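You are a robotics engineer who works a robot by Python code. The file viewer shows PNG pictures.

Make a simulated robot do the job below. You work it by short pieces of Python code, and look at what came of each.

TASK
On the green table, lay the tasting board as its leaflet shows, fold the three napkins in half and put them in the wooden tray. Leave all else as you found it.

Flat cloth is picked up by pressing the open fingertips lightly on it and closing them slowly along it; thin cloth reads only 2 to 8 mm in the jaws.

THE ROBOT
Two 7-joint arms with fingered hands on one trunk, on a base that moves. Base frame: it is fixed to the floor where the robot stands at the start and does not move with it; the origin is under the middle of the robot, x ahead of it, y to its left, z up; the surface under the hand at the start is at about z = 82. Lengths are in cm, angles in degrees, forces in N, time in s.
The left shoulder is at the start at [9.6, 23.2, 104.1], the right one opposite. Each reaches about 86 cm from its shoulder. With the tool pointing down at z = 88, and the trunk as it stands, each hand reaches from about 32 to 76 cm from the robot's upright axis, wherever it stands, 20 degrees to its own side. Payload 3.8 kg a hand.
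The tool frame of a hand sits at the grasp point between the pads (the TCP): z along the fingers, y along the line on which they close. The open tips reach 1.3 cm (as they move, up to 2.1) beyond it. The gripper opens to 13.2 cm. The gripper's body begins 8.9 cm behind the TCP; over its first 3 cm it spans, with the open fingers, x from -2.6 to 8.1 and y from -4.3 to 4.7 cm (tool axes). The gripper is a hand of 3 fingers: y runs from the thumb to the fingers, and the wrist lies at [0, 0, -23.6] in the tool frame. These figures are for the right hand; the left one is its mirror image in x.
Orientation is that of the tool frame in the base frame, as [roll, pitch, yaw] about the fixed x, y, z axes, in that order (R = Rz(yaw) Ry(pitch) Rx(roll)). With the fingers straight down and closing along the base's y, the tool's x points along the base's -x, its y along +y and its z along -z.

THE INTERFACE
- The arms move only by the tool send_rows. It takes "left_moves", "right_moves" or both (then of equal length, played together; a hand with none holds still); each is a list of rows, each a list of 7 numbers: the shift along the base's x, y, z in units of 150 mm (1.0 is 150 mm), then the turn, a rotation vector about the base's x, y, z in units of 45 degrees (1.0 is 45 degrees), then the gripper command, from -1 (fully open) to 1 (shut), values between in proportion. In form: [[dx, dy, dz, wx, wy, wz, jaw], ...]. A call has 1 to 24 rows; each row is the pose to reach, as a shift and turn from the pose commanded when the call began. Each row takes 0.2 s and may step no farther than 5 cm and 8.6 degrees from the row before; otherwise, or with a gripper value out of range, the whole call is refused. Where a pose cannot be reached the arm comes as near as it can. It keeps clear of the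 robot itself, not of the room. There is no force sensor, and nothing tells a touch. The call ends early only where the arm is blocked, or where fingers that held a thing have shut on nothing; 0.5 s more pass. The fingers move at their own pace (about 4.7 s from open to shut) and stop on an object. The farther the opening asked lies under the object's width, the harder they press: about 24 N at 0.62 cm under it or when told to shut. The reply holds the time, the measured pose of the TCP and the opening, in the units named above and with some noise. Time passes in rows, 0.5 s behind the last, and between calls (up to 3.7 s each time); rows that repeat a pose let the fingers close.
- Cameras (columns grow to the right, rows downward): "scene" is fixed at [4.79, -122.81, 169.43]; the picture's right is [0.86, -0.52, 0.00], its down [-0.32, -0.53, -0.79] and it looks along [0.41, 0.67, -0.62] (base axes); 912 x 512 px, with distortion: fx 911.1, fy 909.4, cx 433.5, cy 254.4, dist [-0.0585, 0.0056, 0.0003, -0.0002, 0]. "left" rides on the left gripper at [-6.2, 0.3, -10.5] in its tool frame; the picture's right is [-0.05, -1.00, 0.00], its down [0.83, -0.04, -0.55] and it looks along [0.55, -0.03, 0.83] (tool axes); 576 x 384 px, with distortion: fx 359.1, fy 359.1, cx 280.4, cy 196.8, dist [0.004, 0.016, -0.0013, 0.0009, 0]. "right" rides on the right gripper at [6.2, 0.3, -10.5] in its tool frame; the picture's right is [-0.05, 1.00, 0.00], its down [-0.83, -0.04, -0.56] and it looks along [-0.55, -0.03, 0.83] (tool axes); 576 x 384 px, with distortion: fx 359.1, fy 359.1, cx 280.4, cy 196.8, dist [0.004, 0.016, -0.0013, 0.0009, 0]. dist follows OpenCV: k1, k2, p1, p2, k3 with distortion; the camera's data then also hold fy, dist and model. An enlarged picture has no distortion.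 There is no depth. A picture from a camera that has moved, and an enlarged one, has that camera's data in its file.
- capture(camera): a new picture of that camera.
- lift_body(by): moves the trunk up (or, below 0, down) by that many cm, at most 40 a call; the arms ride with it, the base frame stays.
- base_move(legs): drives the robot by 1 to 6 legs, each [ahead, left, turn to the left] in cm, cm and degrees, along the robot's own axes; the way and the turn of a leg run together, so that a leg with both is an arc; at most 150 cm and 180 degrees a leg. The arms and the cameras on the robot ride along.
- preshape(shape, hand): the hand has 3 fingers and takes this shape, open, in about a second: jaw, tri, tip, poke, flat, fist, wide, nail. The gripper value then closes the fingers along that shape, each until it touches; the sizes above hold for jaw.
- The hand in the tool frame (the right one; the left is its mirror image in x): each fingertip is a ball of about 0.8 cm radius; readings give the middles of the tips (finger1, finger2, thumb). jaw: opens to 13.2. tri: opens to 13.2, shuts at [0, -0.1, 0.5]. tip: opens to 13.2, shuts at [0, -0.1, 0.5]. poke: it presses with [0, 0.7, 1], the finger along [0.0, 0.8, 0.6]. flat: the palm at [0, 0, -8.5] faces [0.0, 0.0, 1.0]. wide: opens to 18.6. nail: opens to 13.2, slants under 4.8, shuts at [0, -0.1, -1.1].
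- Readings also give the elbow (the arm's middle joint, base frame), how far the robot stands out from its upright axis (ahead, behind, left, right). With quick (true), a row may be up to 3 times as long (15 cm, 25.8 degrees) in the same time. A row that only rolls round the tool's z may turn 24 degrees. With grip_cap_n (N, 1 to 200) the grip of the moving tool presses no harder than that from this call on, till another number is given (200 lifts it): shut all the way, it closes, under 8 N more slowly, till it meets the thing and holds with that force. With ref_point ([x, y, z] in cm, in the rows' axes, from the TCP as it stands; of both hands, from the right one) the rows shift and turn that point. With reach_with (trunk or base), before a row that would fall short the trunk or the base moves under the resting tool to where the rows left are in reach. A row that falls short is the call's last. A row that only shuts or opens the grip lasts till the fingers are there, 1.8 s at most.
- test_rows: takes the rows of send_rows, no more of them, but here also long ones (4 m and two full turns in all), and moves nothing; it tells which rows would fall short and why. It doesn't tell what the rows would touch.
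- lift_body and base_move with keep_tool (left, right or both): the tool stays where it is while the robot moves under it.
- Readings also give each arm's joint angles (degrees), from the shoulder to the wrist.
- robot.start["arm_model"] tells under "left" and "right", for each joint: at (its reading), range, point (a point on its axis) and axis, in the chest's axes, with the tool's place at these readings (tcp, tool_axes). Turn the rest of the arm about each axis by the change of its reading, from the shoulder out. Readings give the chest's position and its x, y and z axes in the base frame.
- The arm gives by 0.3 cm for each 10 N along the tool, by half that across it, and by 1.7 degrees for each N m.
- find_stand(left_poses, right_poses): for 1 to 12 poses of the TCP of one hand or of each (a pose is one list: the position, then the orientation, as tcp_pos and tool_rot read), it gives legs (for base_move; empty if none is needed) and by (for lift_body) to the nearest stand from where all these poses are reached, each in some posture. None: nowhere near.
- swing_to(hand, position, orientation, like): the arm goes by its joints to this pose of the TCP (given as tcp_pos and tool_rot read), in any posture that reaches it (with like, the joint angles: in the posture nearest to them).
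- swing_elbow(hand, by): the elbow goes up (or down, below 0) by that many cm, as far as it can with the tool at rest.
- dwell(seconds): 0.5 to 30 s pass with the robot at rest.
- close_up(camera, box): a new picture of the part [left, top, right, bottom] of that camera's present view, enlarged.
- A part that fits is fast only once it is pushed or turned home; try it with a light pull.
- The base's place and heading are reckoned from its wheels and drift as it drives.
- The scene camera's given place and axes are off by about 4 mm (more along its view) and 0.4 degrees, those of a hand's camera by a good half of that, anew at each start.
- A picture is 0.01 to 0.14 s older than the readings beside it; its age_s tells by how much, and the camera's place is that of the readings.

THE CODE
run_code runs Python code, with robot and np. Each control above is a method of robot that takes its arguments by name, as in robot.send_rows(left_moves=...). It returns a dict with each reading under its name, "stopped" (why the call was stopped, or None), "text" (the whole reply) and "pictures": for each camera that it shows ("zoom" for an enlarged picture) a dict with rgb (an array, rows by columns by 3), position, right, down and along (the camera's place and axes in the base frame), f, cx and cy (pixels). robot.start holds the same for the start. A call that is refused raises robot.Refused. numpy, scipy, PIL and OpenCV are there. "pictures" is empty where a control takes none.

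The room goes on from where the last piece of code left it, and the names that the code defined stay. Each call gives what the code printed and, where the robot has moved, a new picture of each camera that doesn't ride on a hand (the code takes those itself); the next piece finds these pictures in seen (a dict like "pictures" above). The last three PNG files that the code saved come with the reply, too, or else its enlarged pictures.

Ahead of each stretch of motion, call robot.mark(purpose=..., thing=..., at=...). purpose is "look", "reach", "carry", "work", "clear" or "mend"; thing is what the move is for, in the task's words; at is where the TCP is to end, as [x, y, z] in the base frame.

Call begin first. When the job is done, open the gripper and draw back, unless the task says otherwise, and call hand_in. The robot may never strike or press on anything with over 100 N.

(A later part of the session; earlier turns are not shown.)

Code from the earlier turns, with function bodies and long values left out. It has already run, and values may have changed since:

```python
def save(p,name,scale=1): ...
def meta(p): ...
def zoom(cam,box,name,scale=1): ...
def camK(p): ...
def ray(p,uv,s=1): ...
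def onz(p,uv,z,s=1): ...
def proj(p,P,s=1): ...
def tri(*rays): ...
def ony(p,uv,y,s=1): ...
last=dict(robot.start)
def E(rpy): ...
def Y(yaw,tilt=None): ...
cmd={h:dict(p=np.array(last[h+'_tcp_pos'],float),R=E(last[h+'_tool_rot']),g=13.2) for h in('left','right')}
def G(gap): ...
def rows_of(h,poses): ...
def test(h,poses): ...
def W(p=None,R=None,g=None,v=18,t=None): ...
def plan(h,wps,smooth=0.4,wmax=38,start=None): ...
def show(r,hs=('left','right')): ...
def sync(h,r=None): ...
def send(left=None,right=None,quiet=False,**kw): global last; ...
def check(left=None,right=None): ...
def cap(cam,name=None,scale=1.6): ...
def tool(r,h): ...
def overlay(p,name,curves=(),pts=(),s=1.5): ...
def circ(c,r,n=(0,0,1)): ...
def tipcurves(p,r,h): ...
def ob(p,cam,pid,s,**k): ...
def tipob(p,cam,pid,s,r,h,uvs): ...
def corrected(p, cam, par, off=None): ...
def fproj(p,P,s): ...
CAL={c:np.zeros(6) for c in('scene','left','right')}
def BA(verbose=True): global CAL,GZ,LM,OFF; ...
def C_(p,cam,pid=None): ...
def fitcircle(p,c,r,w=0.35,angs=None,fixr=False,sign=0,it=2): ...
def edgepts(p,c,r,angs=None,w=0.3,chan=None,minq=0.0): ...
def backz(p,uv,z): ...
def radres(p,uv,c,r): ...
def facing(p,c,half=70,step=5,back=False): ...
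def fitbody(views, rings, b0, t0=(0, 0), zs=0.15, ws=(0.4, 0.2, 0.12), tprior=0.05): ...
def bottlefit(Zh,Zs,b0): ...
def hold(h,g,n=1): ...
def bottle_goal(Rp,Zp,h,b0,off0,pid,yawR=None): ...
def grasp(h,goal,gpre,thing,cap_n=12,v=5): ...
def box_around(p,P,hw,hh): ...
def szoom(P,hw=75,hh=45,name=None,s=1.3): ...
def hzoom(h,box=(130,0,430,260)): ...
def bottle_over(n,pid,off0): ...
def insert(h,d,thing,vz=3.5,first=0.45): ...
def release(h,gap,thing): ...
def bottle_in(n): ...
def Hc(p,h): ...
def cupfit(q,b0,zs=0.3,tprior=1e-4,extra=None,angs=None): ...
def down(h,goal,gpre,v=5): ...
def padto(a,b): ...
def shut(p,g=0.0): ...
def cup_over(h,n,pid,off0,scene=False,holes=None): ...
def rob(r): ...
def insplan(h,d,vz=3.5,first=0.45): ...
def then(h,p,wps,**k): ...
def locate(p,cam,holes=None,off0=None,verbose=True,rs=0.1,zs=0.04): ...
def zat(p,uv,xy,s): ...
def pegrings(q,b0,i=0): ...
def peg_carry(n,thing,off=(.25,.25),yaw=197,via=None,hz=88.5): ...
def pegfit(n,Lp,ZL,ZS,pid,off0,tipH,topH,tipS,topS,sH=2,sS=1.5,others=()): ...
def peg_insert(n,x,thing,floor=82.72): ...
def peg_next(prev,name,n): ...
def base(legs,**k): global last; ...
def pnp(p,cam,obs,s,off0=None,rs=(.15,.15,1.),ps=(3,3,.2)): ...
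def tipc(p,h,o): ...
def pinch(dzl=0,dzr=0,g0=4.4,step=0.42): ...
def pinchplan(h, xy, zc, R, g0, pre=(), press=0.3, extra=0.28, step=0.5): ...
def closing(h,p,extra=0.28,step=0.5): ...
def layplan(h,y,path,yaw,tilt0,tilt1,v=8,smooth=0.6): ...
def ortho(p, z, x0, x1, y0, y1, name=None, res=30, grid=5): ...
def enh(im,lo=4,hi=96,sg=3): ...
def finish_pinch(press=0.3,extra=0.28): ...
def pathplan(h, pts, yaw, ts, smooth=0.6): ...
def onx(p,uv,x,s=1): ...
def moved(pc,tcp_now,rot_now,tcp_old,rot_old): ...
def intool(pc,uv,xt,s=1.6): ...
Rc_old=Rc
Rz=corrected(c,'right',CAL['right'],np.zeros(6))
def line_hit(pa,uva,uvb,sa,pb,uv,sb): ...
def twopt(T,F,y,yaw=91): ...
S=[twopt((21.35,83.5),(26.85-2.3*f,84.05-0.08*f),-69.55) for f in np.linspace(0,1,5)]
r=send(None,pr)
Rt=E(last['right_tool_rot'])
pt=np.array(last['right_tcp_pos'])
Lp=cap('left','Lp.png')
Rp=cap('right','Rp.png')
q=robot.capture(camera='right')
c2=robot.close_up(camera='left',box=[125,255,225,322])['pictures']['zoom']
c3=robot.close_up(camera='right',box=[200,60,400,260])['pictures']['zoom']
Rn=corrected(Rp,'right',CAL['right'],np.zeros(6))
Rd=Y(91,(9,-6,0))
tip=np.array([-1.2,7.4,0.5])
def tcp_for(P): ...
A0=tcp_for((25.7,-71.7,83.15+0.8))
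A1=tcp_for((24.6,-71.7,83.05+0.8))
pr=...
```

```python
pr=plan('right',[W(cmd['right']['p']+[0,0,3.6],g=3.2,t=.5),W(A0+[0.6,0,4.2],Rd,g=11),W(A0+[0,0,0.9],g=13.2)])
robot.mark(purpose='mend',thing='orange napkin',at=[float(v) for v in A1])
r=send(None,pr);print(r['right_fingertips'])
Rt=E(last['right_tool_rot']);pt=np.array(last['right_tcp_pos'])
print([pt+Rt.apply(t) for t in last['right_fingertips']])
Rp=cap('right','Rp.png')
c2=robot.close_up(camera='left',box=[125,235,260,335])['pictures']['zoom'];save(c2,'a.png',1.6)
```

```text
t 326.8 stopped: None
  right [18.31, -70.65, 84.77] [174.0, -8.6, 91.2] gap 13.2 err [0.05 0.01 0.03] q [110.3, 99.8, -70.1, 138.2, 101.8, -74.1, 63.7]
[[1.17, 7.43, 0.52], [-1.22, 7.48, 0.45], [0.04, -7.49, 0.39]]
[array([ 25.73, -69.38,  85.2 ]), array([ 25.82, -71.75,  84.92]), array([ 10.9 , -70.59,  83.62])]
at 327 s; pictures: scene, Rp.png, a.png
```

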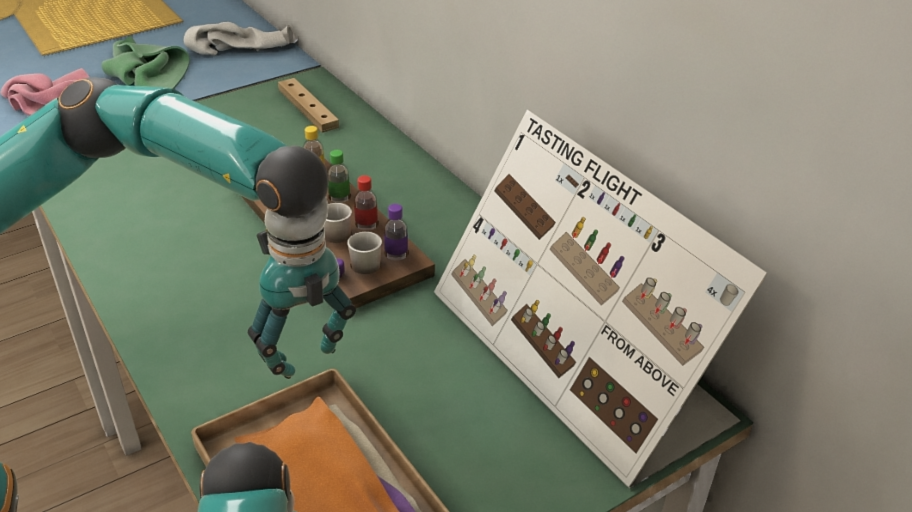

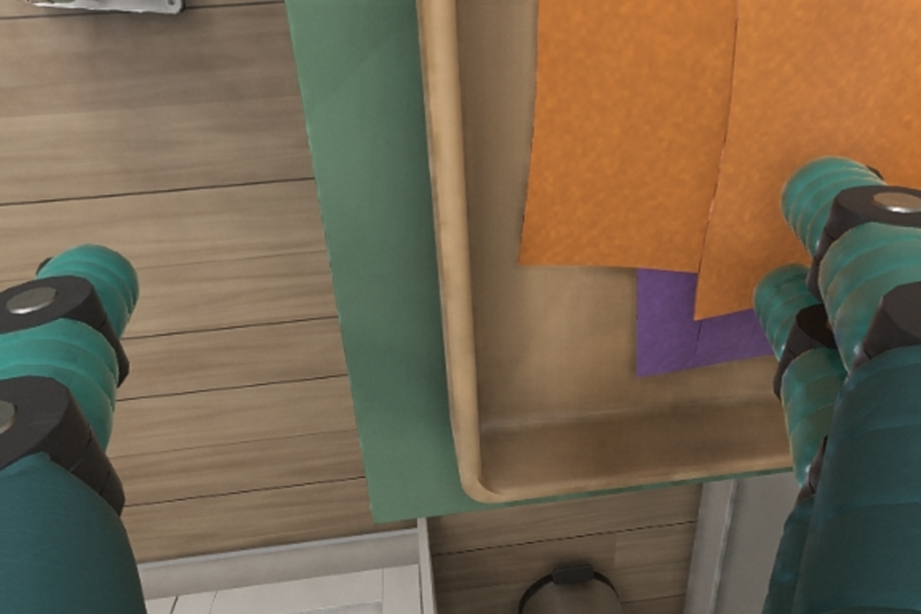

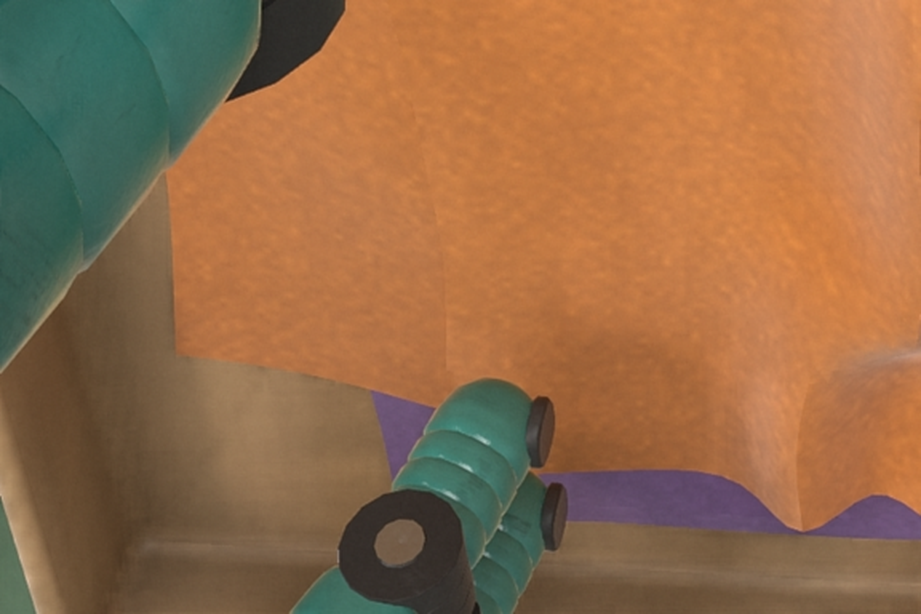

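```python
Rn=corrected(Rp,'right',CAL['right'],np.zeros(6))
def rep(Rn,pts):
    for nm,uv,zq in pts: print(nm,onz(Rn,uv,zq,1.6))
rep(Rn,[('top corner',(694,320),83.3),('top edge',(752,308),83.3),('notch',(698,273),83.2),('bot corner',(519,264),82.85),('purple',(636,376),82.85)])
A0=tcp_for((25.4,-71.65,83.15+0.8));A1=tcp_for((24.2,-71.65,83.05+0.8))
pr=plan('right',[W(A0+[.1,0,.1],v=2.5),W(A0,t=.15),W(A1,v=2.0)],smooth=.2)
r=send(None,pr);print(r['right_fingertips'])
Rt=E(last['right_tool_rot']);pt=np.array(last['right_tcp_pos'])
print([pt+Rt.apply(t) for t in last['right_fingertips']])
Rp=cap('right','Rp.png')
c2=robot.close_up(camera='left',box=[125,235,320,360])['pictures']['zoom'];save(c2,'a.png',1.6)
```

```text
top corner [ 24.48 -72.69  83.3 ]
top edge [ 25.95 -72.48  83.3 ]
notch [ 24.45 -71.46  83.2 ]
bot corner [ 20.11 -71.02  82.85]
purple [ 23.35 -74.48  82.85]
t 328.5 stopped: None
  right [16.74, -70.55, 83.78] [174.0, -8.6, 91.2] gap 13.2 err [-0.02  0.06  0.04] q [108.8, 101.3, -70.3, 141.7, 100.2, -72.3, 65.6]
[[1.17, 7.43, 0.52], [-1.22, 7.48, 0.45], [0.04, -7.49, 0.39]]
[array([ 24.16, -69.28,  84.21]), array([ 24.25, -71.65,  83.93]), array([  9.33, -70.49,  82.63])]
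at 329 s; pictures: scene, Rp.png, a.png
```

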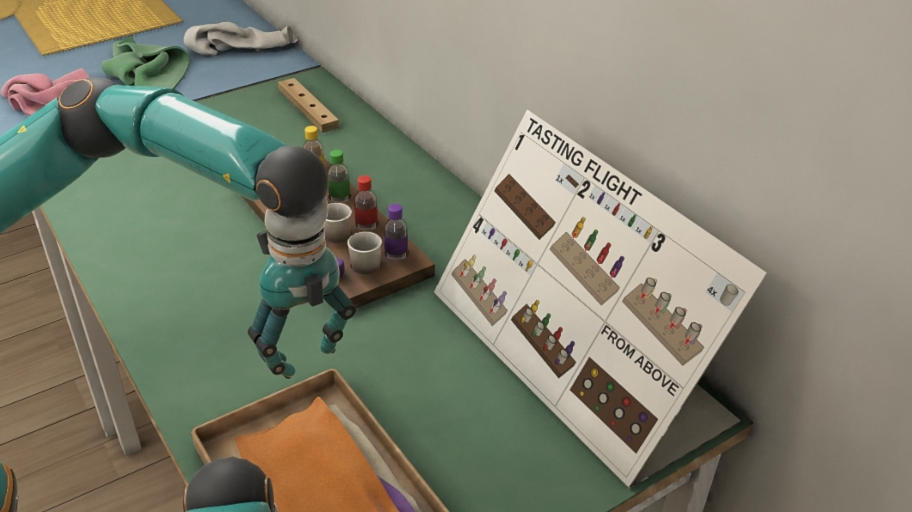

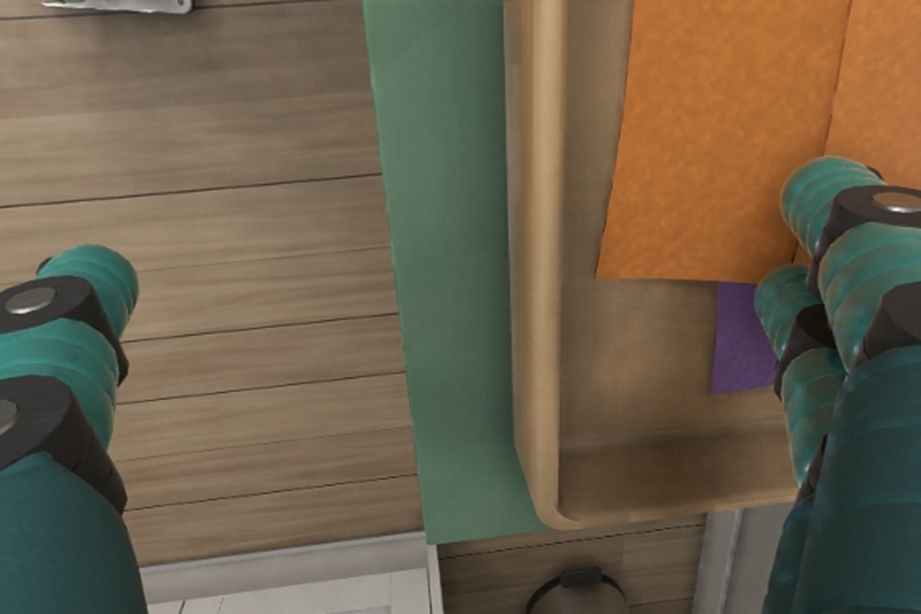

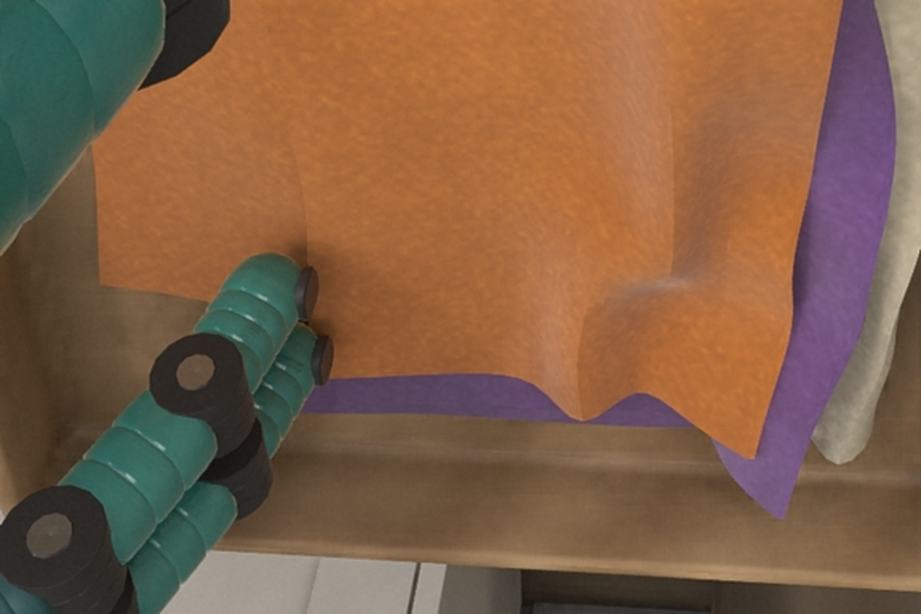

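```python
R5=corrected(Rp,'right',CAL['right'],np.zeros(6))
print('bot corner',tri(ray(Rc_old,(226,219),1.6),ray(Rn,(519,264),1.6),ray(R5,(594,278),1.6)), tri(ray(Rz,(434,272),1.6),ray(Rn,(519,264),1.6)))
print('notch',tri(ray(Rz,(588,297),1.6),ray(Rn,(698,273),1.6)))
print('purple notch',tri(ray(Rz,(537,282),1.6),ray(Rn,(637,268),1.6)))
Z3=corrected(c3,'right',CAL['right'],np.zeros(6))
print('top corner',tri(ray(Z3,(510,521),1.6),ray(Rn,(694,320),1.6)),'purple corner',tri(ray(Z3,(428,612),1.6),ray(Rn,(636,376),1.6)))
for uv in[(846,30),(828,150)]: print('hem',line_hit(Rz,(560,130),(588,295),1.6,R5,uv,1.6))
d=robot.close_up(camera='right',box=[440,80,576,260])['pictures']['zoom'];save(d,'b.png',1.8)
e=robot.close_up(camera='left',box=[160,275,220,325])['pictures']['zoom'];save(e,'a.png',1.6)
```

```text
bot corner (array([ 20.19, -71.14,  82.47]), [0.08971603656010017, 0.02742393983585276, 0.06243513509534605]) (array([ 20.19, -71.14,  82.46]), [0.03171466127673814, 0.03171466127676489])
notch (array([ 24.28, -71.31,  83.48]), [0.03412521720519125, 0.03412521720518672])
purple notch (array([ 22.95, -71.18,  83.05]), [0.08687417998110826, 0.08687417998112147])
top corner (array([ 24.34, -72.56,  83.41]), [0.0810712621952479, 0.08107126219523707]) purple corner (array([ 23.33, -74.47,  82.81]), [0.04256534154344526, 0.04256534154345622])
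hem [ 24.25 -66.23  83.51]
hem [ 24.33 -68.35  83.69]
at 329 s; pictures: b.png, a.png
```

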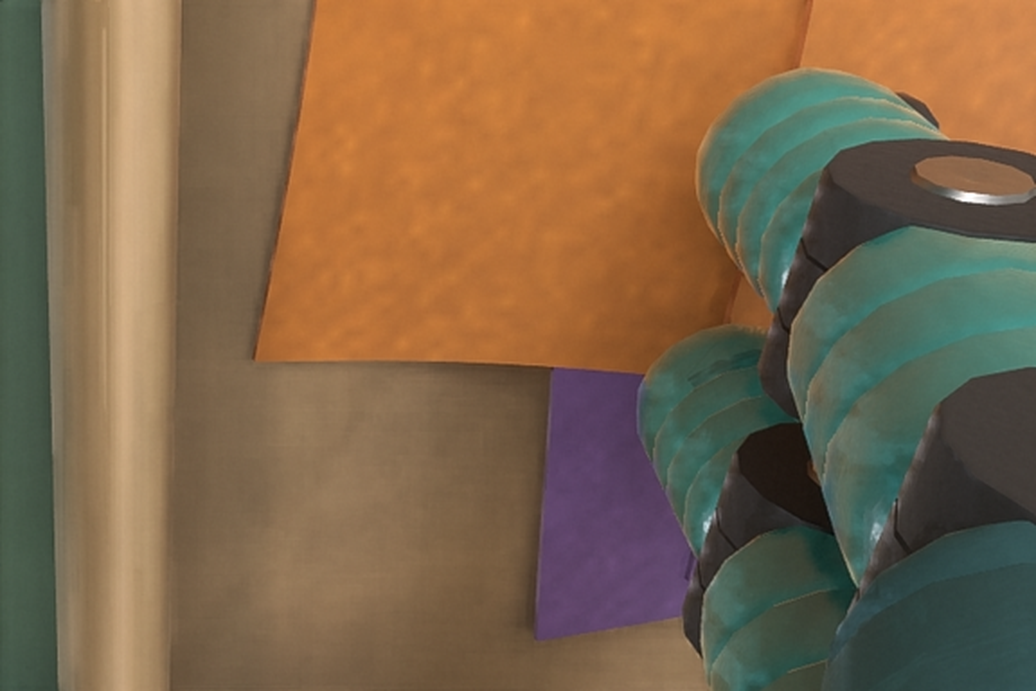

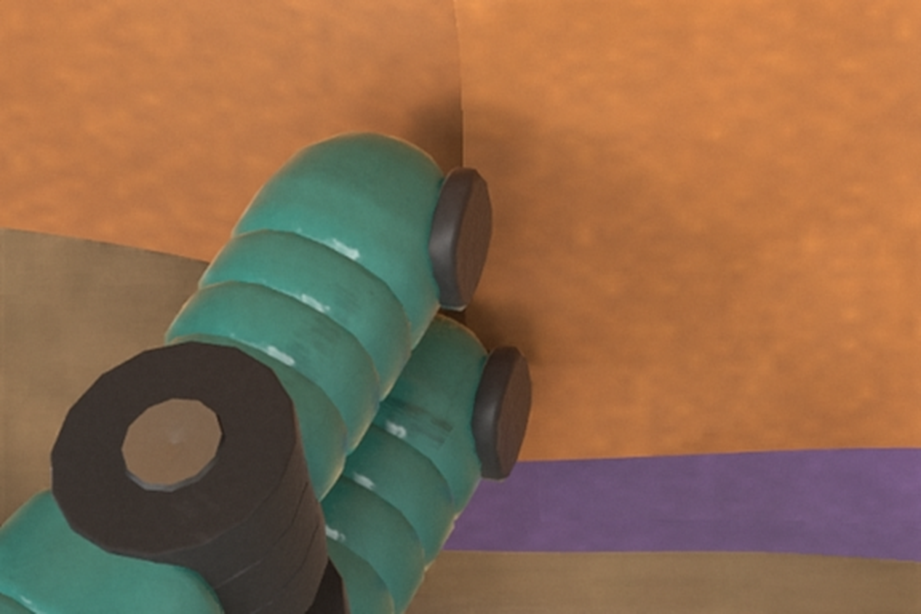

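```python
A0=tcp_for((25.5,-71.75,82.8+0.8));A1=tcp_for((24.2,-71.75,82.75+0.8))
pr=plan('right',[W(cmd['right']['p']+[.2,0,.7],t=.25),W(A0+[0,0,1.0],t=.35),W(A0,v=2.5),W(A0,t=.1),W(A1,v=2.0)],smooth=.2)
robot.mark(purpose='mend',thing='orange napkin',at=[float(v) for v in A1])
r=send(None,pr);print(r['right_fingertips'])
Rt=E(last['right_tool_rot']);pt=np.array(last['right_tcp_pos'])
print([pt+Rt.apply(t) for t in last['right_fingertips']])
Rp=cap('right','Rp.png')
c2=robot.close_up(camera='left',box=[125,235,320,360])['pictures']['zoom'];save(c2,'a.png',1.6)
```

```text
t 330.9 stopped: None
  right [16.74, -70.7, 83.43] [173.9, -8.6, 91.2] gap 13.2 err [-0.02  0.01 -0.01] q [107.7, 101.4, -69.9, 141.8, 99.5, -71.9, 65.4]
[[1.17, 7.43, 0.52], [-1.22, 7.48, 0.45], [0.04, -7.49, 0.39]]
[array([ 24.16, -69.43,  83.87]), array([ 24.25, -71.8 ,  83.59]), array([  9.33, -70.64,  82.27])]
at 331 s; pictures: scene, Rp.png, a.png
```

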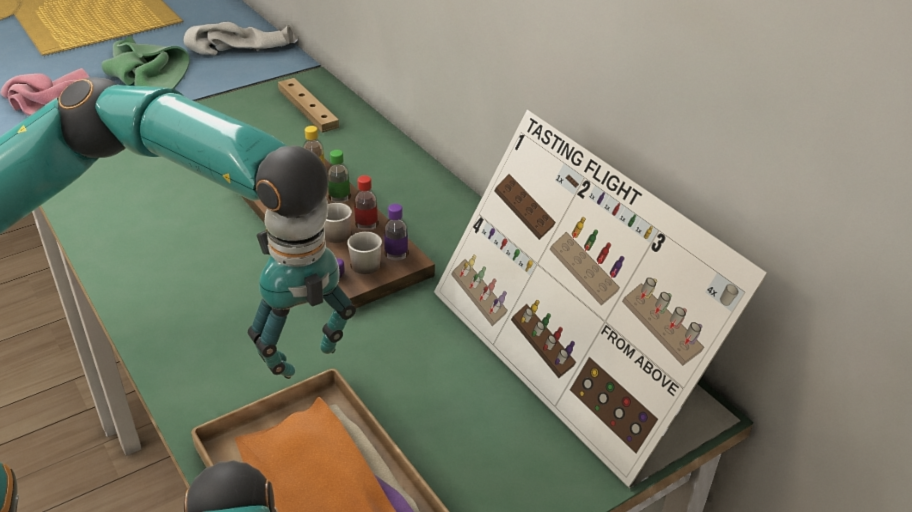

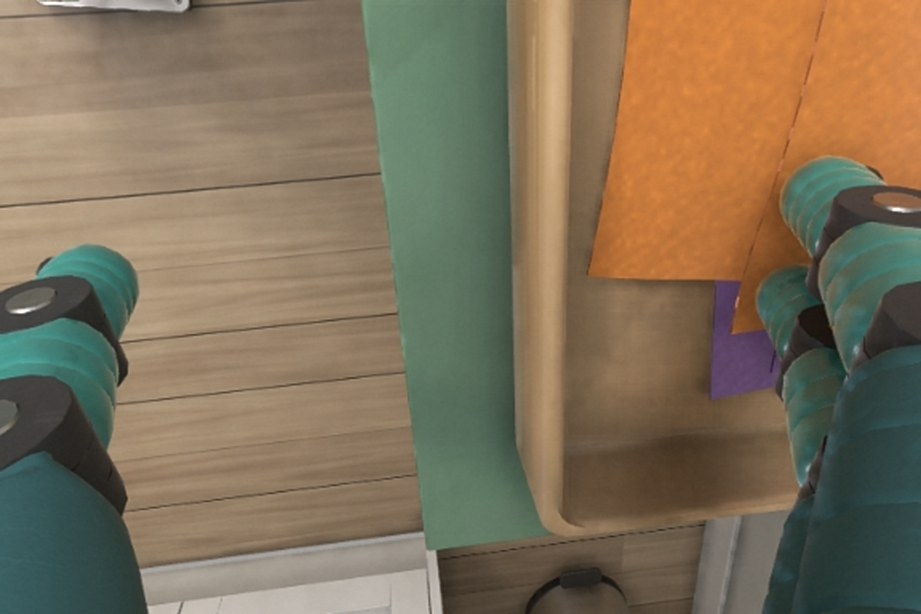

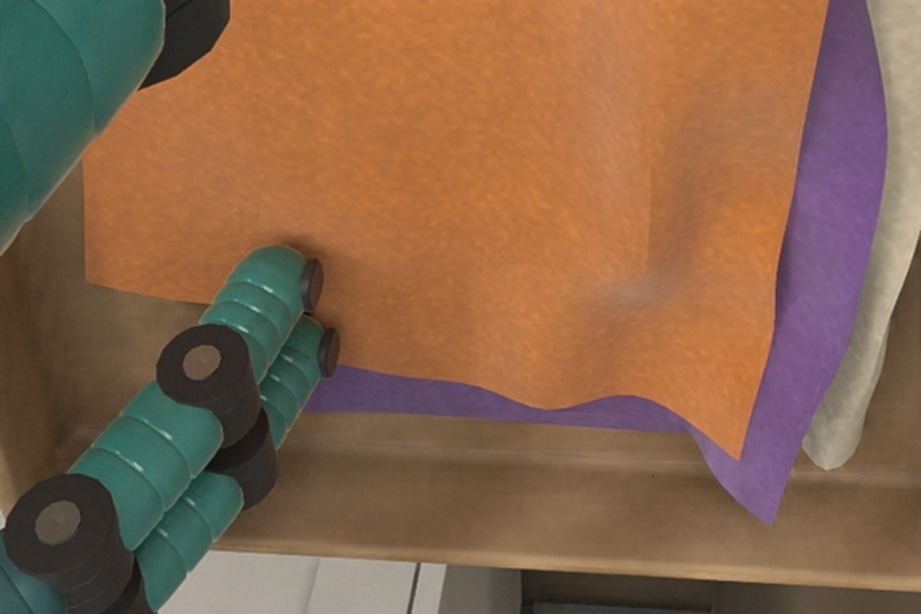

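```python
R6=corrected(Rp,'right',CAL['right'],np.zeros(6))
rep(R6,[('top corner',(731,335),83.2),('bot corner',(587,276),82.47),('purple',(709,400),82.8)])
A2=tcp_for((23.0,-71.55,82.62+0.8))
pr=plan('right',[W(A2,v=2.0)],smooth=.2)
robot.mark(purpose='work',thing='orange napkin',at=[float(v) for v in A2])
r=send(None,pr);print(r['right_fingertips'])
Rp=cap('right','Rp.png')
c2=robot.close_up(camera='left',box=[125,235,320,360])['pictures']['zoom'];save(c2,'a.png',1.6)
```

```text
top corner [ 23.18 -72.61  83.2 ]
bot corner [ 19.93 -71.17  82.47]
purple [ 23.18 -74.65  82.8 ]
t 332.5 stopped: None
  right [15.58, -70.48, 83.38] [173.8, -8.8, 91.7] gap 13.13 err [0.02 0.03 0.07] q [95.5, 101.5, -56.8, 143.8, 99.4, -72.9, 66.6]
[[1.17, 7.43, 0.52], [-1.2, 7.26, 0.41], [0.04, -7.49, 0.39]]
at 333 s; pictures: scene, Rp.png, a.png
```

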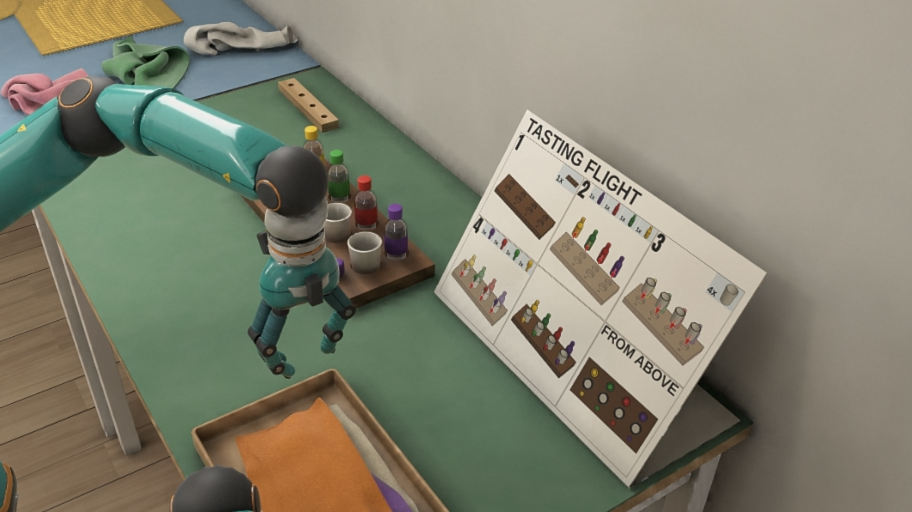

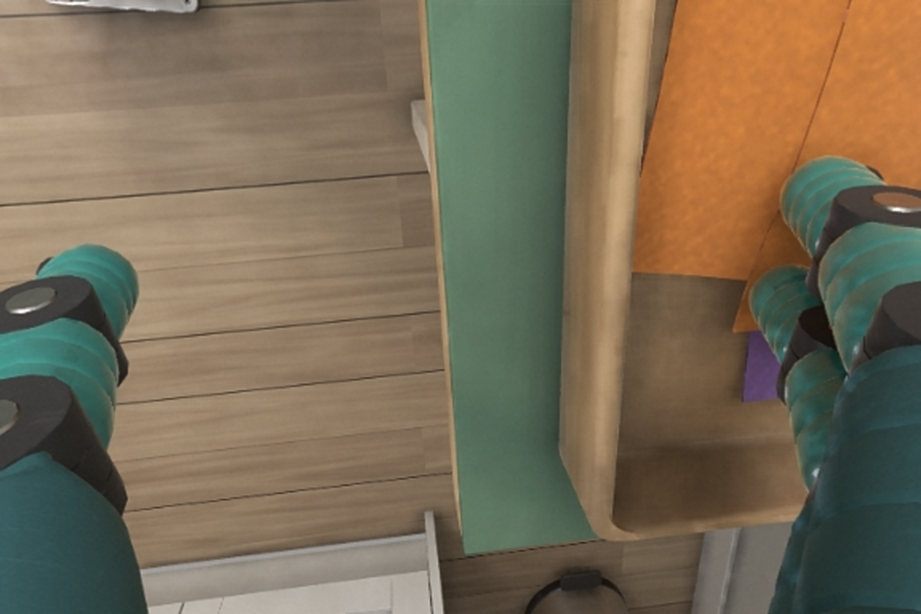

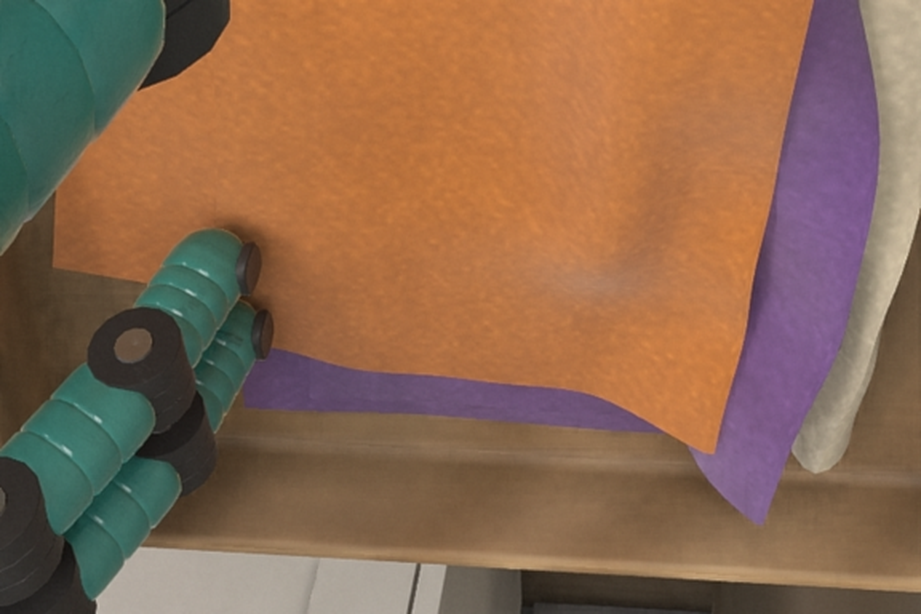

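```python
R6=corrected(Rp,'right',CAL['right'],np.zeros(6))
rep(R6,[('top corner',(732,333),83.0),('bot edge',(633,271),82.47),('purple',(742,402),82.8)])
Lc=corrected(Lp,'left',CAL['left'],np.zeros(6));Lz=corrected(c2,'left',CAL['left'],np.zeros(6))
print('bot corner by left cam',onz(Lz,(53,267),82.55,1.6))
A3=tcp_for((21.95,-71.05,82.55+0.8))
pr=plan('right',[W(A3,v=1.8)],smooth=.2)
robot.mark(purpose='work',thing='orange napkin',at=[float(v) for v in A3])
r=send(None,pr);print(r['right_fingertips'])
Rp=cap('right','Rp.png')
c2=robot.close_up(camera='left',box=[115,235,310,360])['pictures']['zoom'];save(c2,'a.png',1.6)
```

```text
top corner [ 22.08 -72.31  83.  ]
bot edge [ 19.78 -70.8   82.47]
purple [ 22.84 -74.42  82.8 ]
bot corner by left cam [ 18.83 -70.78  82.55]
t 334.0 stopped: None
  right [14.53, -70.02, 83.25] [174.0, -9.0, 91.7] gap 13.17 err [ 0.02 -0.01  0.01] q [55.7, 65.4, 0.1, 143.7, 91.8, -113.4, 72.6]
[[1.17, 7.43, 0.52], [-1.19, 7.35, 0.52], [0.04, -7.49, 0.39]]
at 334 s; pictures: scene, Rp.png, a.png
```

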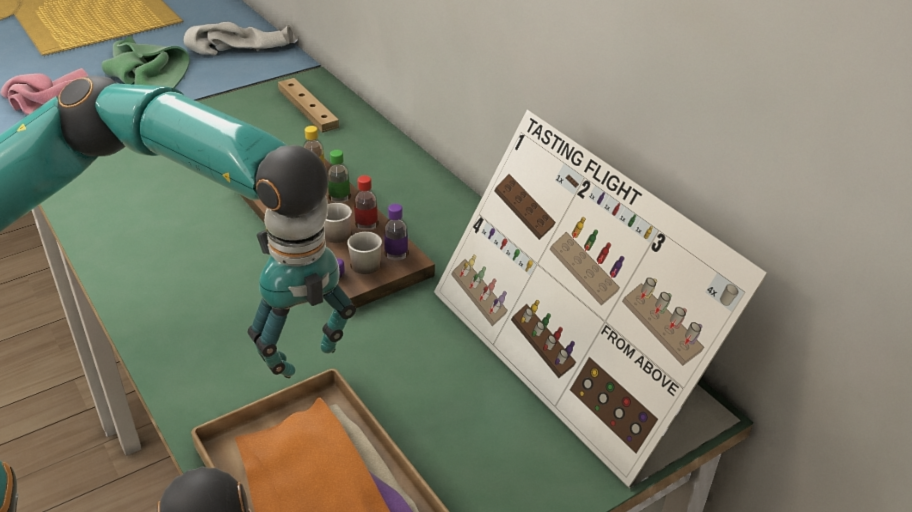

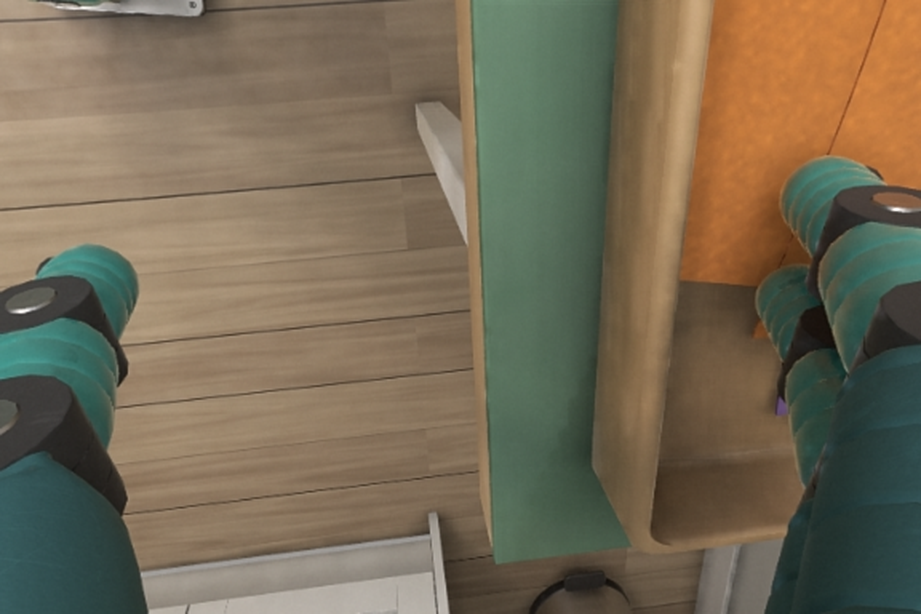

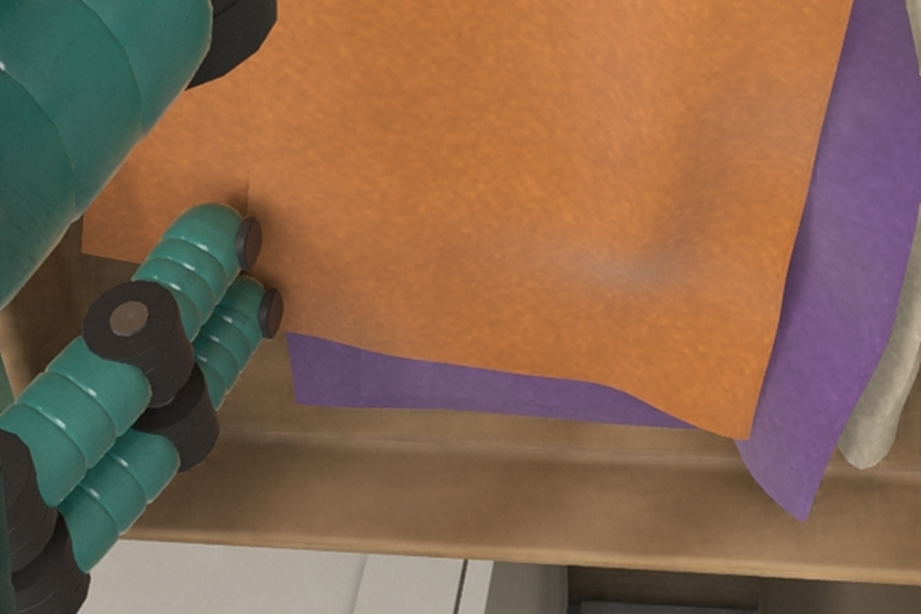

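```python
print(last['text'])
p0=cmd['right']['p']
pr=plan('right',[W(p0+[0.1,0,1.5],v=5),W(p0+[3,0,6],v=9),W((25,-66,96),Y(91),v=14)])
print(len(pr),check(None,pr))
for p_,R_,g_ in pr[::2]: print(p_,'thumb',p_+R_.apply([0,-7.5,.4]))
```

```text
time: 334.0
left_tcp_pos: [30.99, -49.97, 95.04]
left_tool_rot: [177.9, 0.2, -88.0]
left_finger_gap: 3.99
left_shape: jaw
left_fingertips: [[-1.18, 2.83, 0.52], [1.19, 2.83, 0.53], [-0.01, -2.94, 0.4]]
left_joint angles: [142.6, 37.8, -87.5, 77.1, -63.5, 91.7, 71.5]
left_elbow: [18.91, -23.11, 116.91]
right_tcp_pos: [14.53, -70.02, 83.25]
right_tool_rot: [174.0, -9.0, 91.7]
right_finger_gap: 13.17
right_shape: jaw
right_fingertips: [[1.17, 7.43, 0.52], [-1.19, 7.35, 0.52], [0.04, -7.49, 0.39]]
right_joint angles: [55.7, 65.4, 0.1, 143.7, 91.8, -113.4, 72.6]
right_elbow: [3.1, -96.92, 89.71]
right joints allow a turn about the tool's z of: [100.0, -240.0]
trunk travel left (down, up): [-32.6, 15.5]
robot x, y, heading: [-20.32, -46.8, -0.5]
stands out: [59.0, 28.0, 31.0, 58.0]
chest position: [-15.57, -46.83, 102.68]
chest axes: [[0.8587, -0.0084, -0.5124], [0.0098, 1.0, -0.0001], [0.5123, -0.0049, 0.8588]]
11 True
[ 14.53 -70.01  83.48] thumb [  7.11 -70.02  82.28]
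[ 15.04 -70.01  85.32] thumb [  7.63 -70.02  84.13]
[ 16.78 -70.    88.08] thumb [  9.36 -70.    86.89]
[ 19.62 -68.88  91.14] thumb [ 12.17 -68.93  90.17]
[ 23.21 -66.96  94.38] thumb [ 15.72 -67.07  93.79]
[ 25. -66.  96.] thumb [ 17.5  -66.13  95.6 ]
at 334 s; pictures: scene
```

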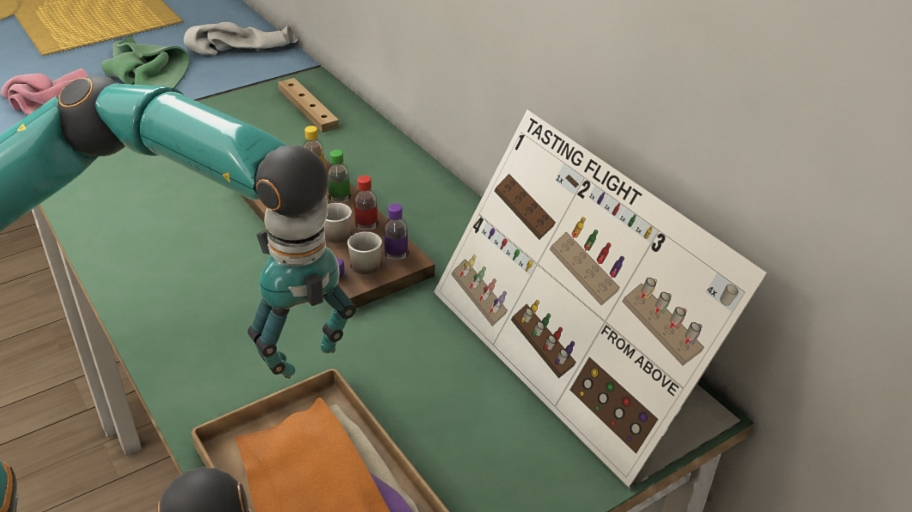

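```python
pl=plan('left',[W(g=10,t=2.0)],smooth=.2)
robot.mark(purpose='clear',thing='orange napkin',at=[25,-66,96])
r=send(pl,pr)
print(r['right_elbow'])
Lp=cap('left','Lp.png');Rp=cap('right','Rp.png')
Lc=corrected(Lp,'left',CAL['left'],np.zeros(6));Rc=corrected(Rp,'right',CAL['right'],np.zeros(6))
ortho(Lc,83.2,15,42,-78,-43,'oL.png',res=26)
```

```text
t 336.9 stopped: None
  left [31.01, -49.96, 94.95] [177.9, 0.2, -88.0] gap 9.83 err [ 0.01  0.04 -0.05] q [143.0, 37.8, -88.1, 77.1, -63.1, 91.4, 71.3]
  right [25.02, -65.97, 96.01] [179.9, -0.2, 91.1] gap 13.17 err [0.02 0.03 0.01] q [113.7, 70.7, -48.7, 111.2, 106.7, -110.9, 69.7]
[13.3, -90.99, 108.11]
at 337 s; pictures: scene, Lp.png, Rp.png, oL.png
```

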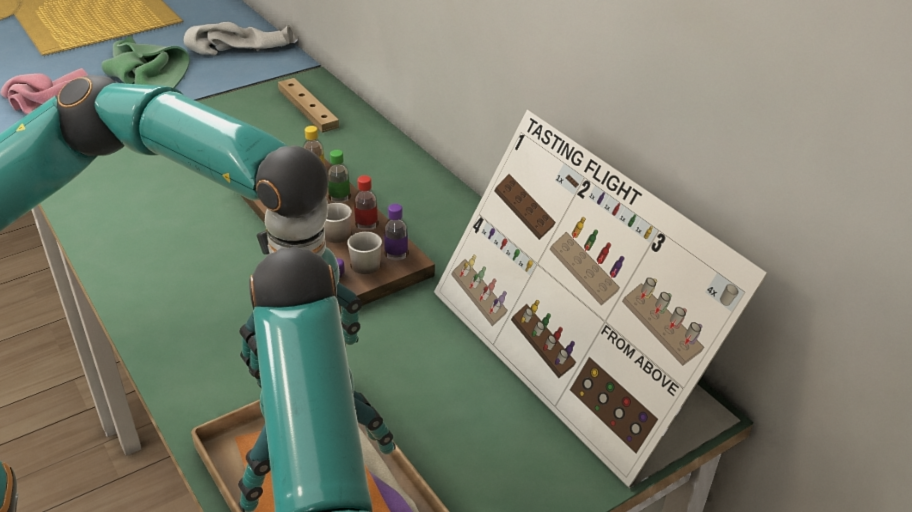

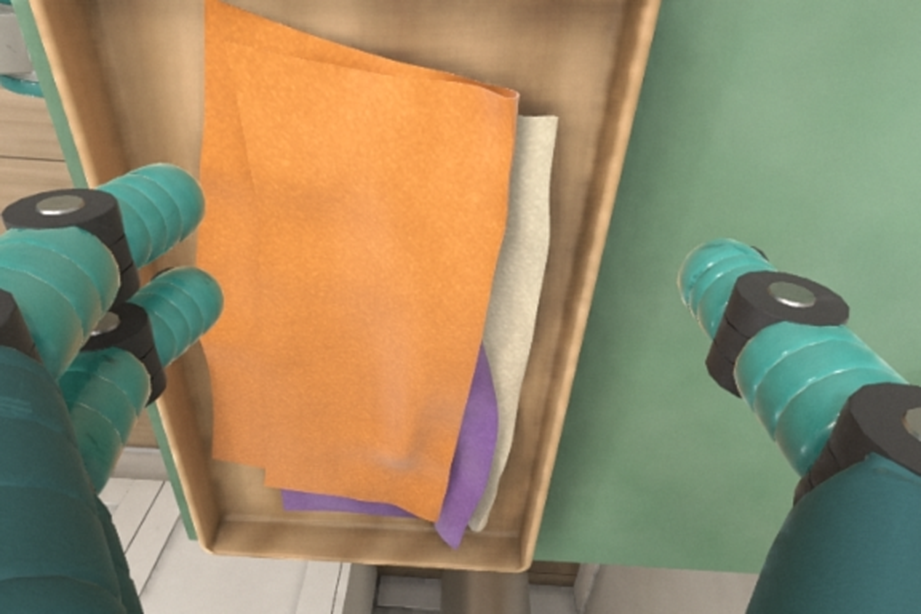

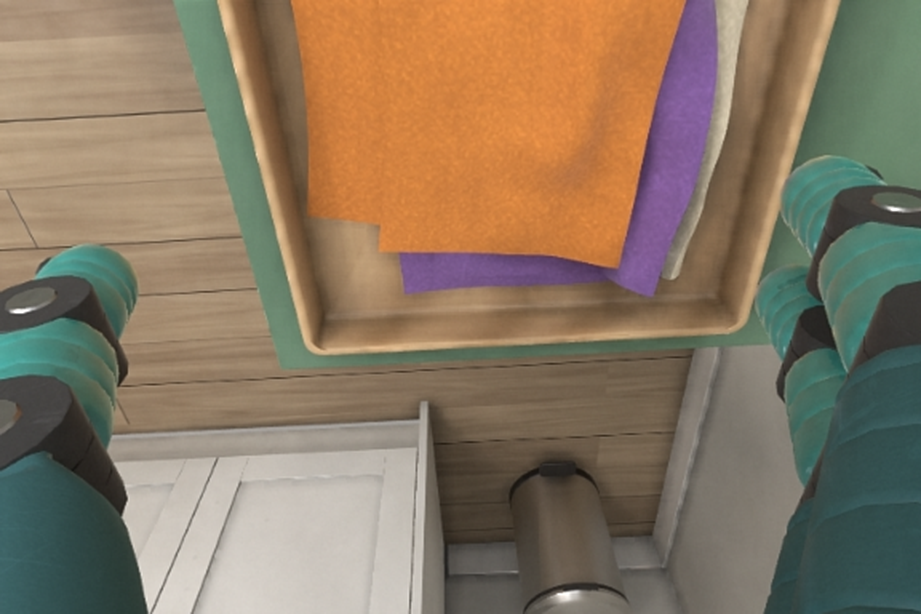

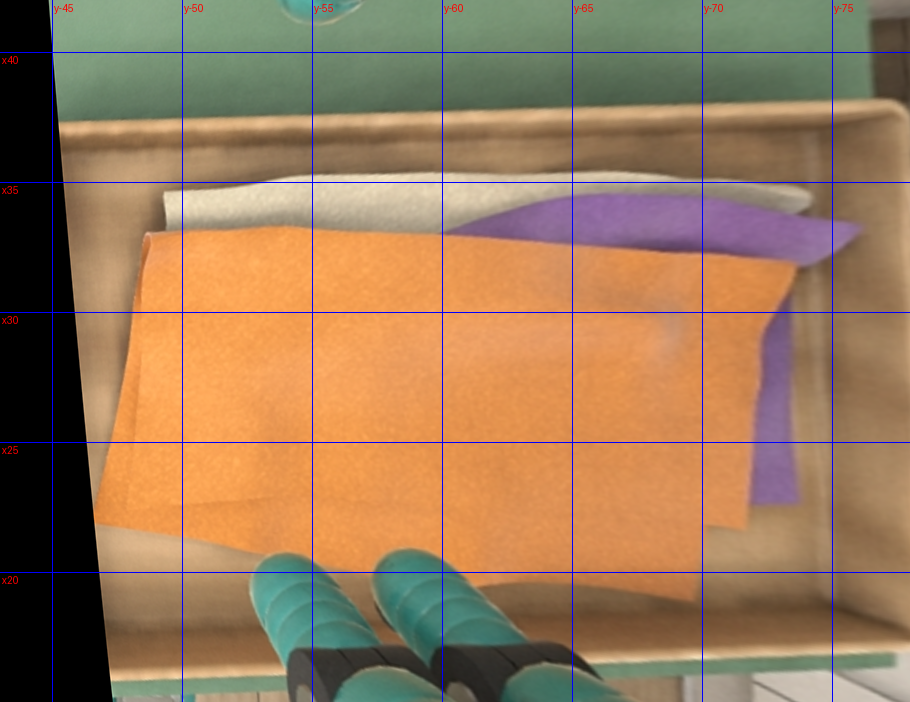

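```python
b=tri(ray(Lc,(212,459),1.6),ray(Rc,(307,216),1.6));t=tri(ray(Lc,(264,487),1.6),ray(Rc,(379,251),1.6))
print(b,t,np.linalg.norm(b[0]-t[0]))
print('fold',tri(ray(Lc,(437,523),1.6),ray(Rc,(619,268),1.6)),'purple ear',tri(ray(Lc,(456,549),1.6),ray(Rc,(654,296),1.6)),'purple corner',tri(ray(Lc,(284,509),1.6),ray(Rc,(404,293),1.6)))
print(onz(Lc,(204,-3),82.6,1.6),onz(Lc,(224,43),82.9,1.6))
a=robot.close_up(camera='left',box=[110,0,360,120])['pictures']['zoom'];save(a,'a.png',1.8)
c=robot.close_up(camera='right',box=[170,40,460,210])['pictures']['zoom'];save(c,'c.png',1.8)
```

```text
(array([ 18.67, -70.08,  82.94]), [0.038298070400474934, 0.038298070400476704]) (array([ 21.66, -71.66,  83.32]), [0.007903607889683938, 0.00790360788968988]) 3.4011189882171577
fold (array([ 31.96, -72.11,  84.49]), [0.11216389154264708, 0.11216389154264367]) purple ear (array([ 33.19, -72.83,  85.61]), [0.16893656358469053, 0.1689365635846892]) purple corner (array([ 22.54, -74.15,  82.84]), [0.03330242305521017, 0.03330242305521961])
[ 21.64 -46.62  82.6 ] [ 22.26 -47.98  82.9 ]
at 337 s; pictures: a.png, c.png
```

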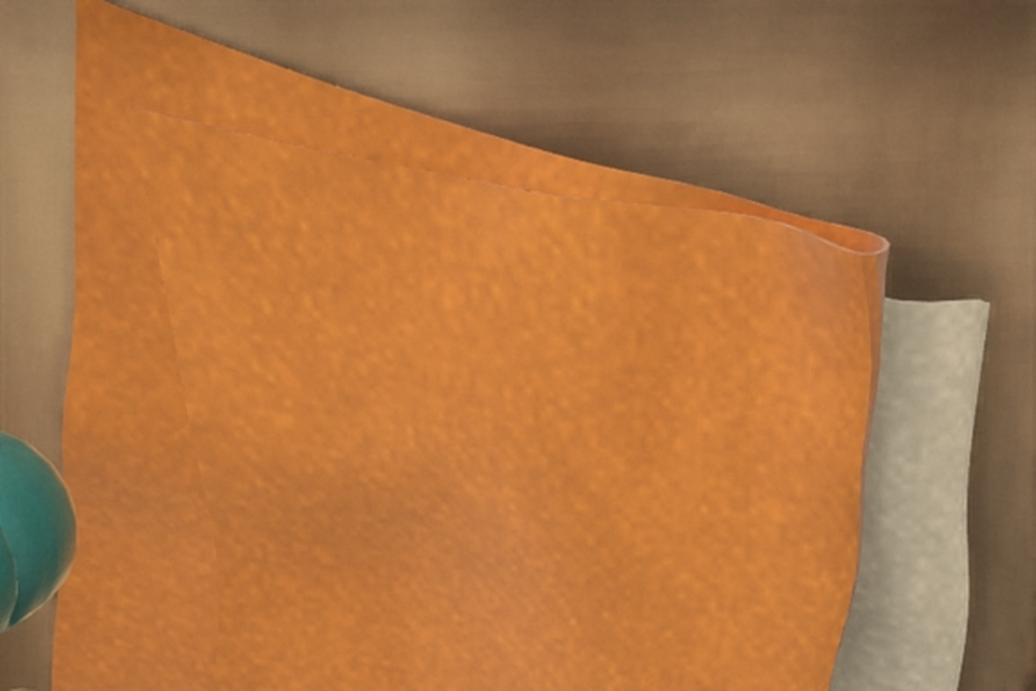

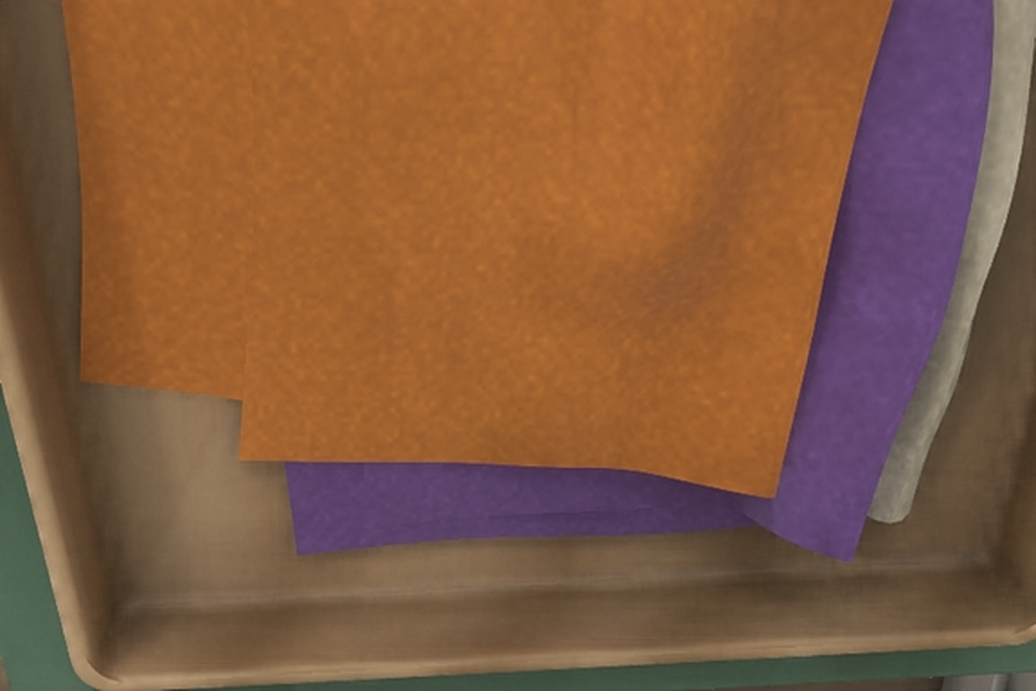

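```python
rep(Rc,[('top corner',(379,251),83.15),('notch',(381,224),83.0),('purple notch',(400,252),82.9),('bot corner',(307,216),82.8)])
robot.mark(purpose='mend',thing='orange napkin',at=[32.5,-71.1,84.5])
r=robot.preshape(shape='wide',hand='right');last=r;sync('right');print(r['right_fingertips'],r['right_finger_gap'],cmd['right'])
```

```text
top corner [ 21.64 -71.74  83.15]
notch [ 21.83 -70.5   83.  ]
purple notch [ 22.55 -71.95  82.9 ]
bot corner [ 18.6  -70.12  82.8 ]
[[1.27, 10.25, -1.14], [-1.16, 10.11, -1.19], [-0.03, -10.26, -1.58]] 18.58 {'p': array([ 25.  , -65.98,  96.  ]), 'R': Rotation.from_matrix(array([[-0.02,  1.  ,  0.  ],
                            [ 1.  ,  0.02,  0.  ],
                            [ 0.  ,  0.  , -1.  ]])), 'g': np.float64(13.199999999999998)}
at 338 s; pictures: scene
```

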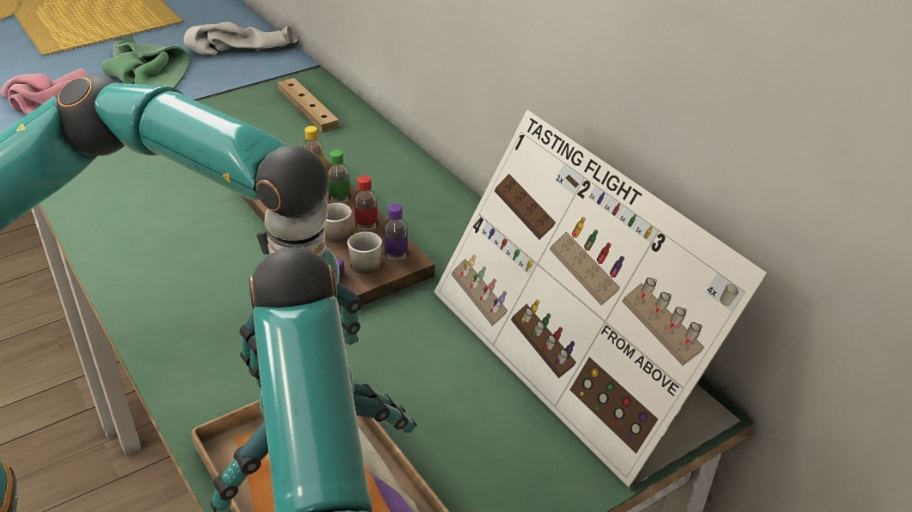

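```python
Rw=Y(91,(0,-9,0));tipw=np.array([-0.03,-10.26,-1.58])
def tcp_w(P): return np.array(P,float)-Rw.apply(tipw)
B0=tcp_w((22.6,-71.2,82.5+0.8))
print(B0,B0+Rw.apply([1.27,10.25,-1.14]),B0+Rw.apply([-1.16,10.11,-1.19]))
pr=plan('right',[W(B0+[0,0,4.5],Rw,v=11),W(B0+[0,0,1.0],v=7),W(B0,v=2.5)])
for p_,R_,g_ in pr[::2]: print(p_,'thumb',p_+R_.apply(tipw),'finger',p_+R_.apply([0,10.2,-1.15]),G(g_))
if check(None,pr):
    r=send(None,pr);print(r['right_fingertips'],r['right_elbow'])
    Rp=cap('right','Rp.png')
    c2=robot.close_up(camera='left',box=[115,235,310,360])['pictures']['zoom'];save(c2,'a.png',1.6)
```

```text
[ 32.98 -70.99  83.34] [ 42.9  -69.54  86.07] [ 42.8  -71.97  86.1 ]
[ 25.34 -66.19  95.65] thumb [ 15.07 -66.43  97.15] finger [ 35.53 -66.    96.89] -0.9999999999999998
[ 27.6  -67.61  93.34] thumb [ 17.28 -67.84  94.38] finger [ 37.73 -67.43  95.02] -0.9999999999999998
[ 30.21 -69.25  90.68] thumb [ 19.84 -69.47  91.19] finger [ 40.23 -69.07  92.87] -0.9999999999999998
[ 32.55 -70.72  88.02] thumb [ 22.17 -70.93  88.07] finger [ 42.46 -70.54  90.67] -0.9999999999999998
[ 32.98 -70.99  85.43] thumb [ 22.6  -71.2   85.39] finger [ 42.87 -70.81  88.17] -0.9999999999999998
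[ 32.98 -70.99  83.81] thumb [ 22.6  -71.2   83.76] finger [ 42.87 -70.81  86.54] -0.9999999999999998
[ 32.98 -70.99  83.34] thumb [ 22.6 -71.2  83.3] finger [ 42.87 -70.81  86.08] -0.9999999999999998
t 340.7 stopped: None
  right [33.0, -71.03, 83.43] [171.4, 0.5, 90.9] gap 18.61 err [ 0.02 -0.04  0.09] q [103.3, 76.4, -61.8, 109.1, 87.4, -89.0, 55.8]
[[1.11, 10.24, -1.29], [-1.22, 10.17, -1.39], [-0.03, -10.26, -1.58]] [10.79, -94.1, 104.8]
at 341 s; pictures: scene, Rp.png, a.png
```

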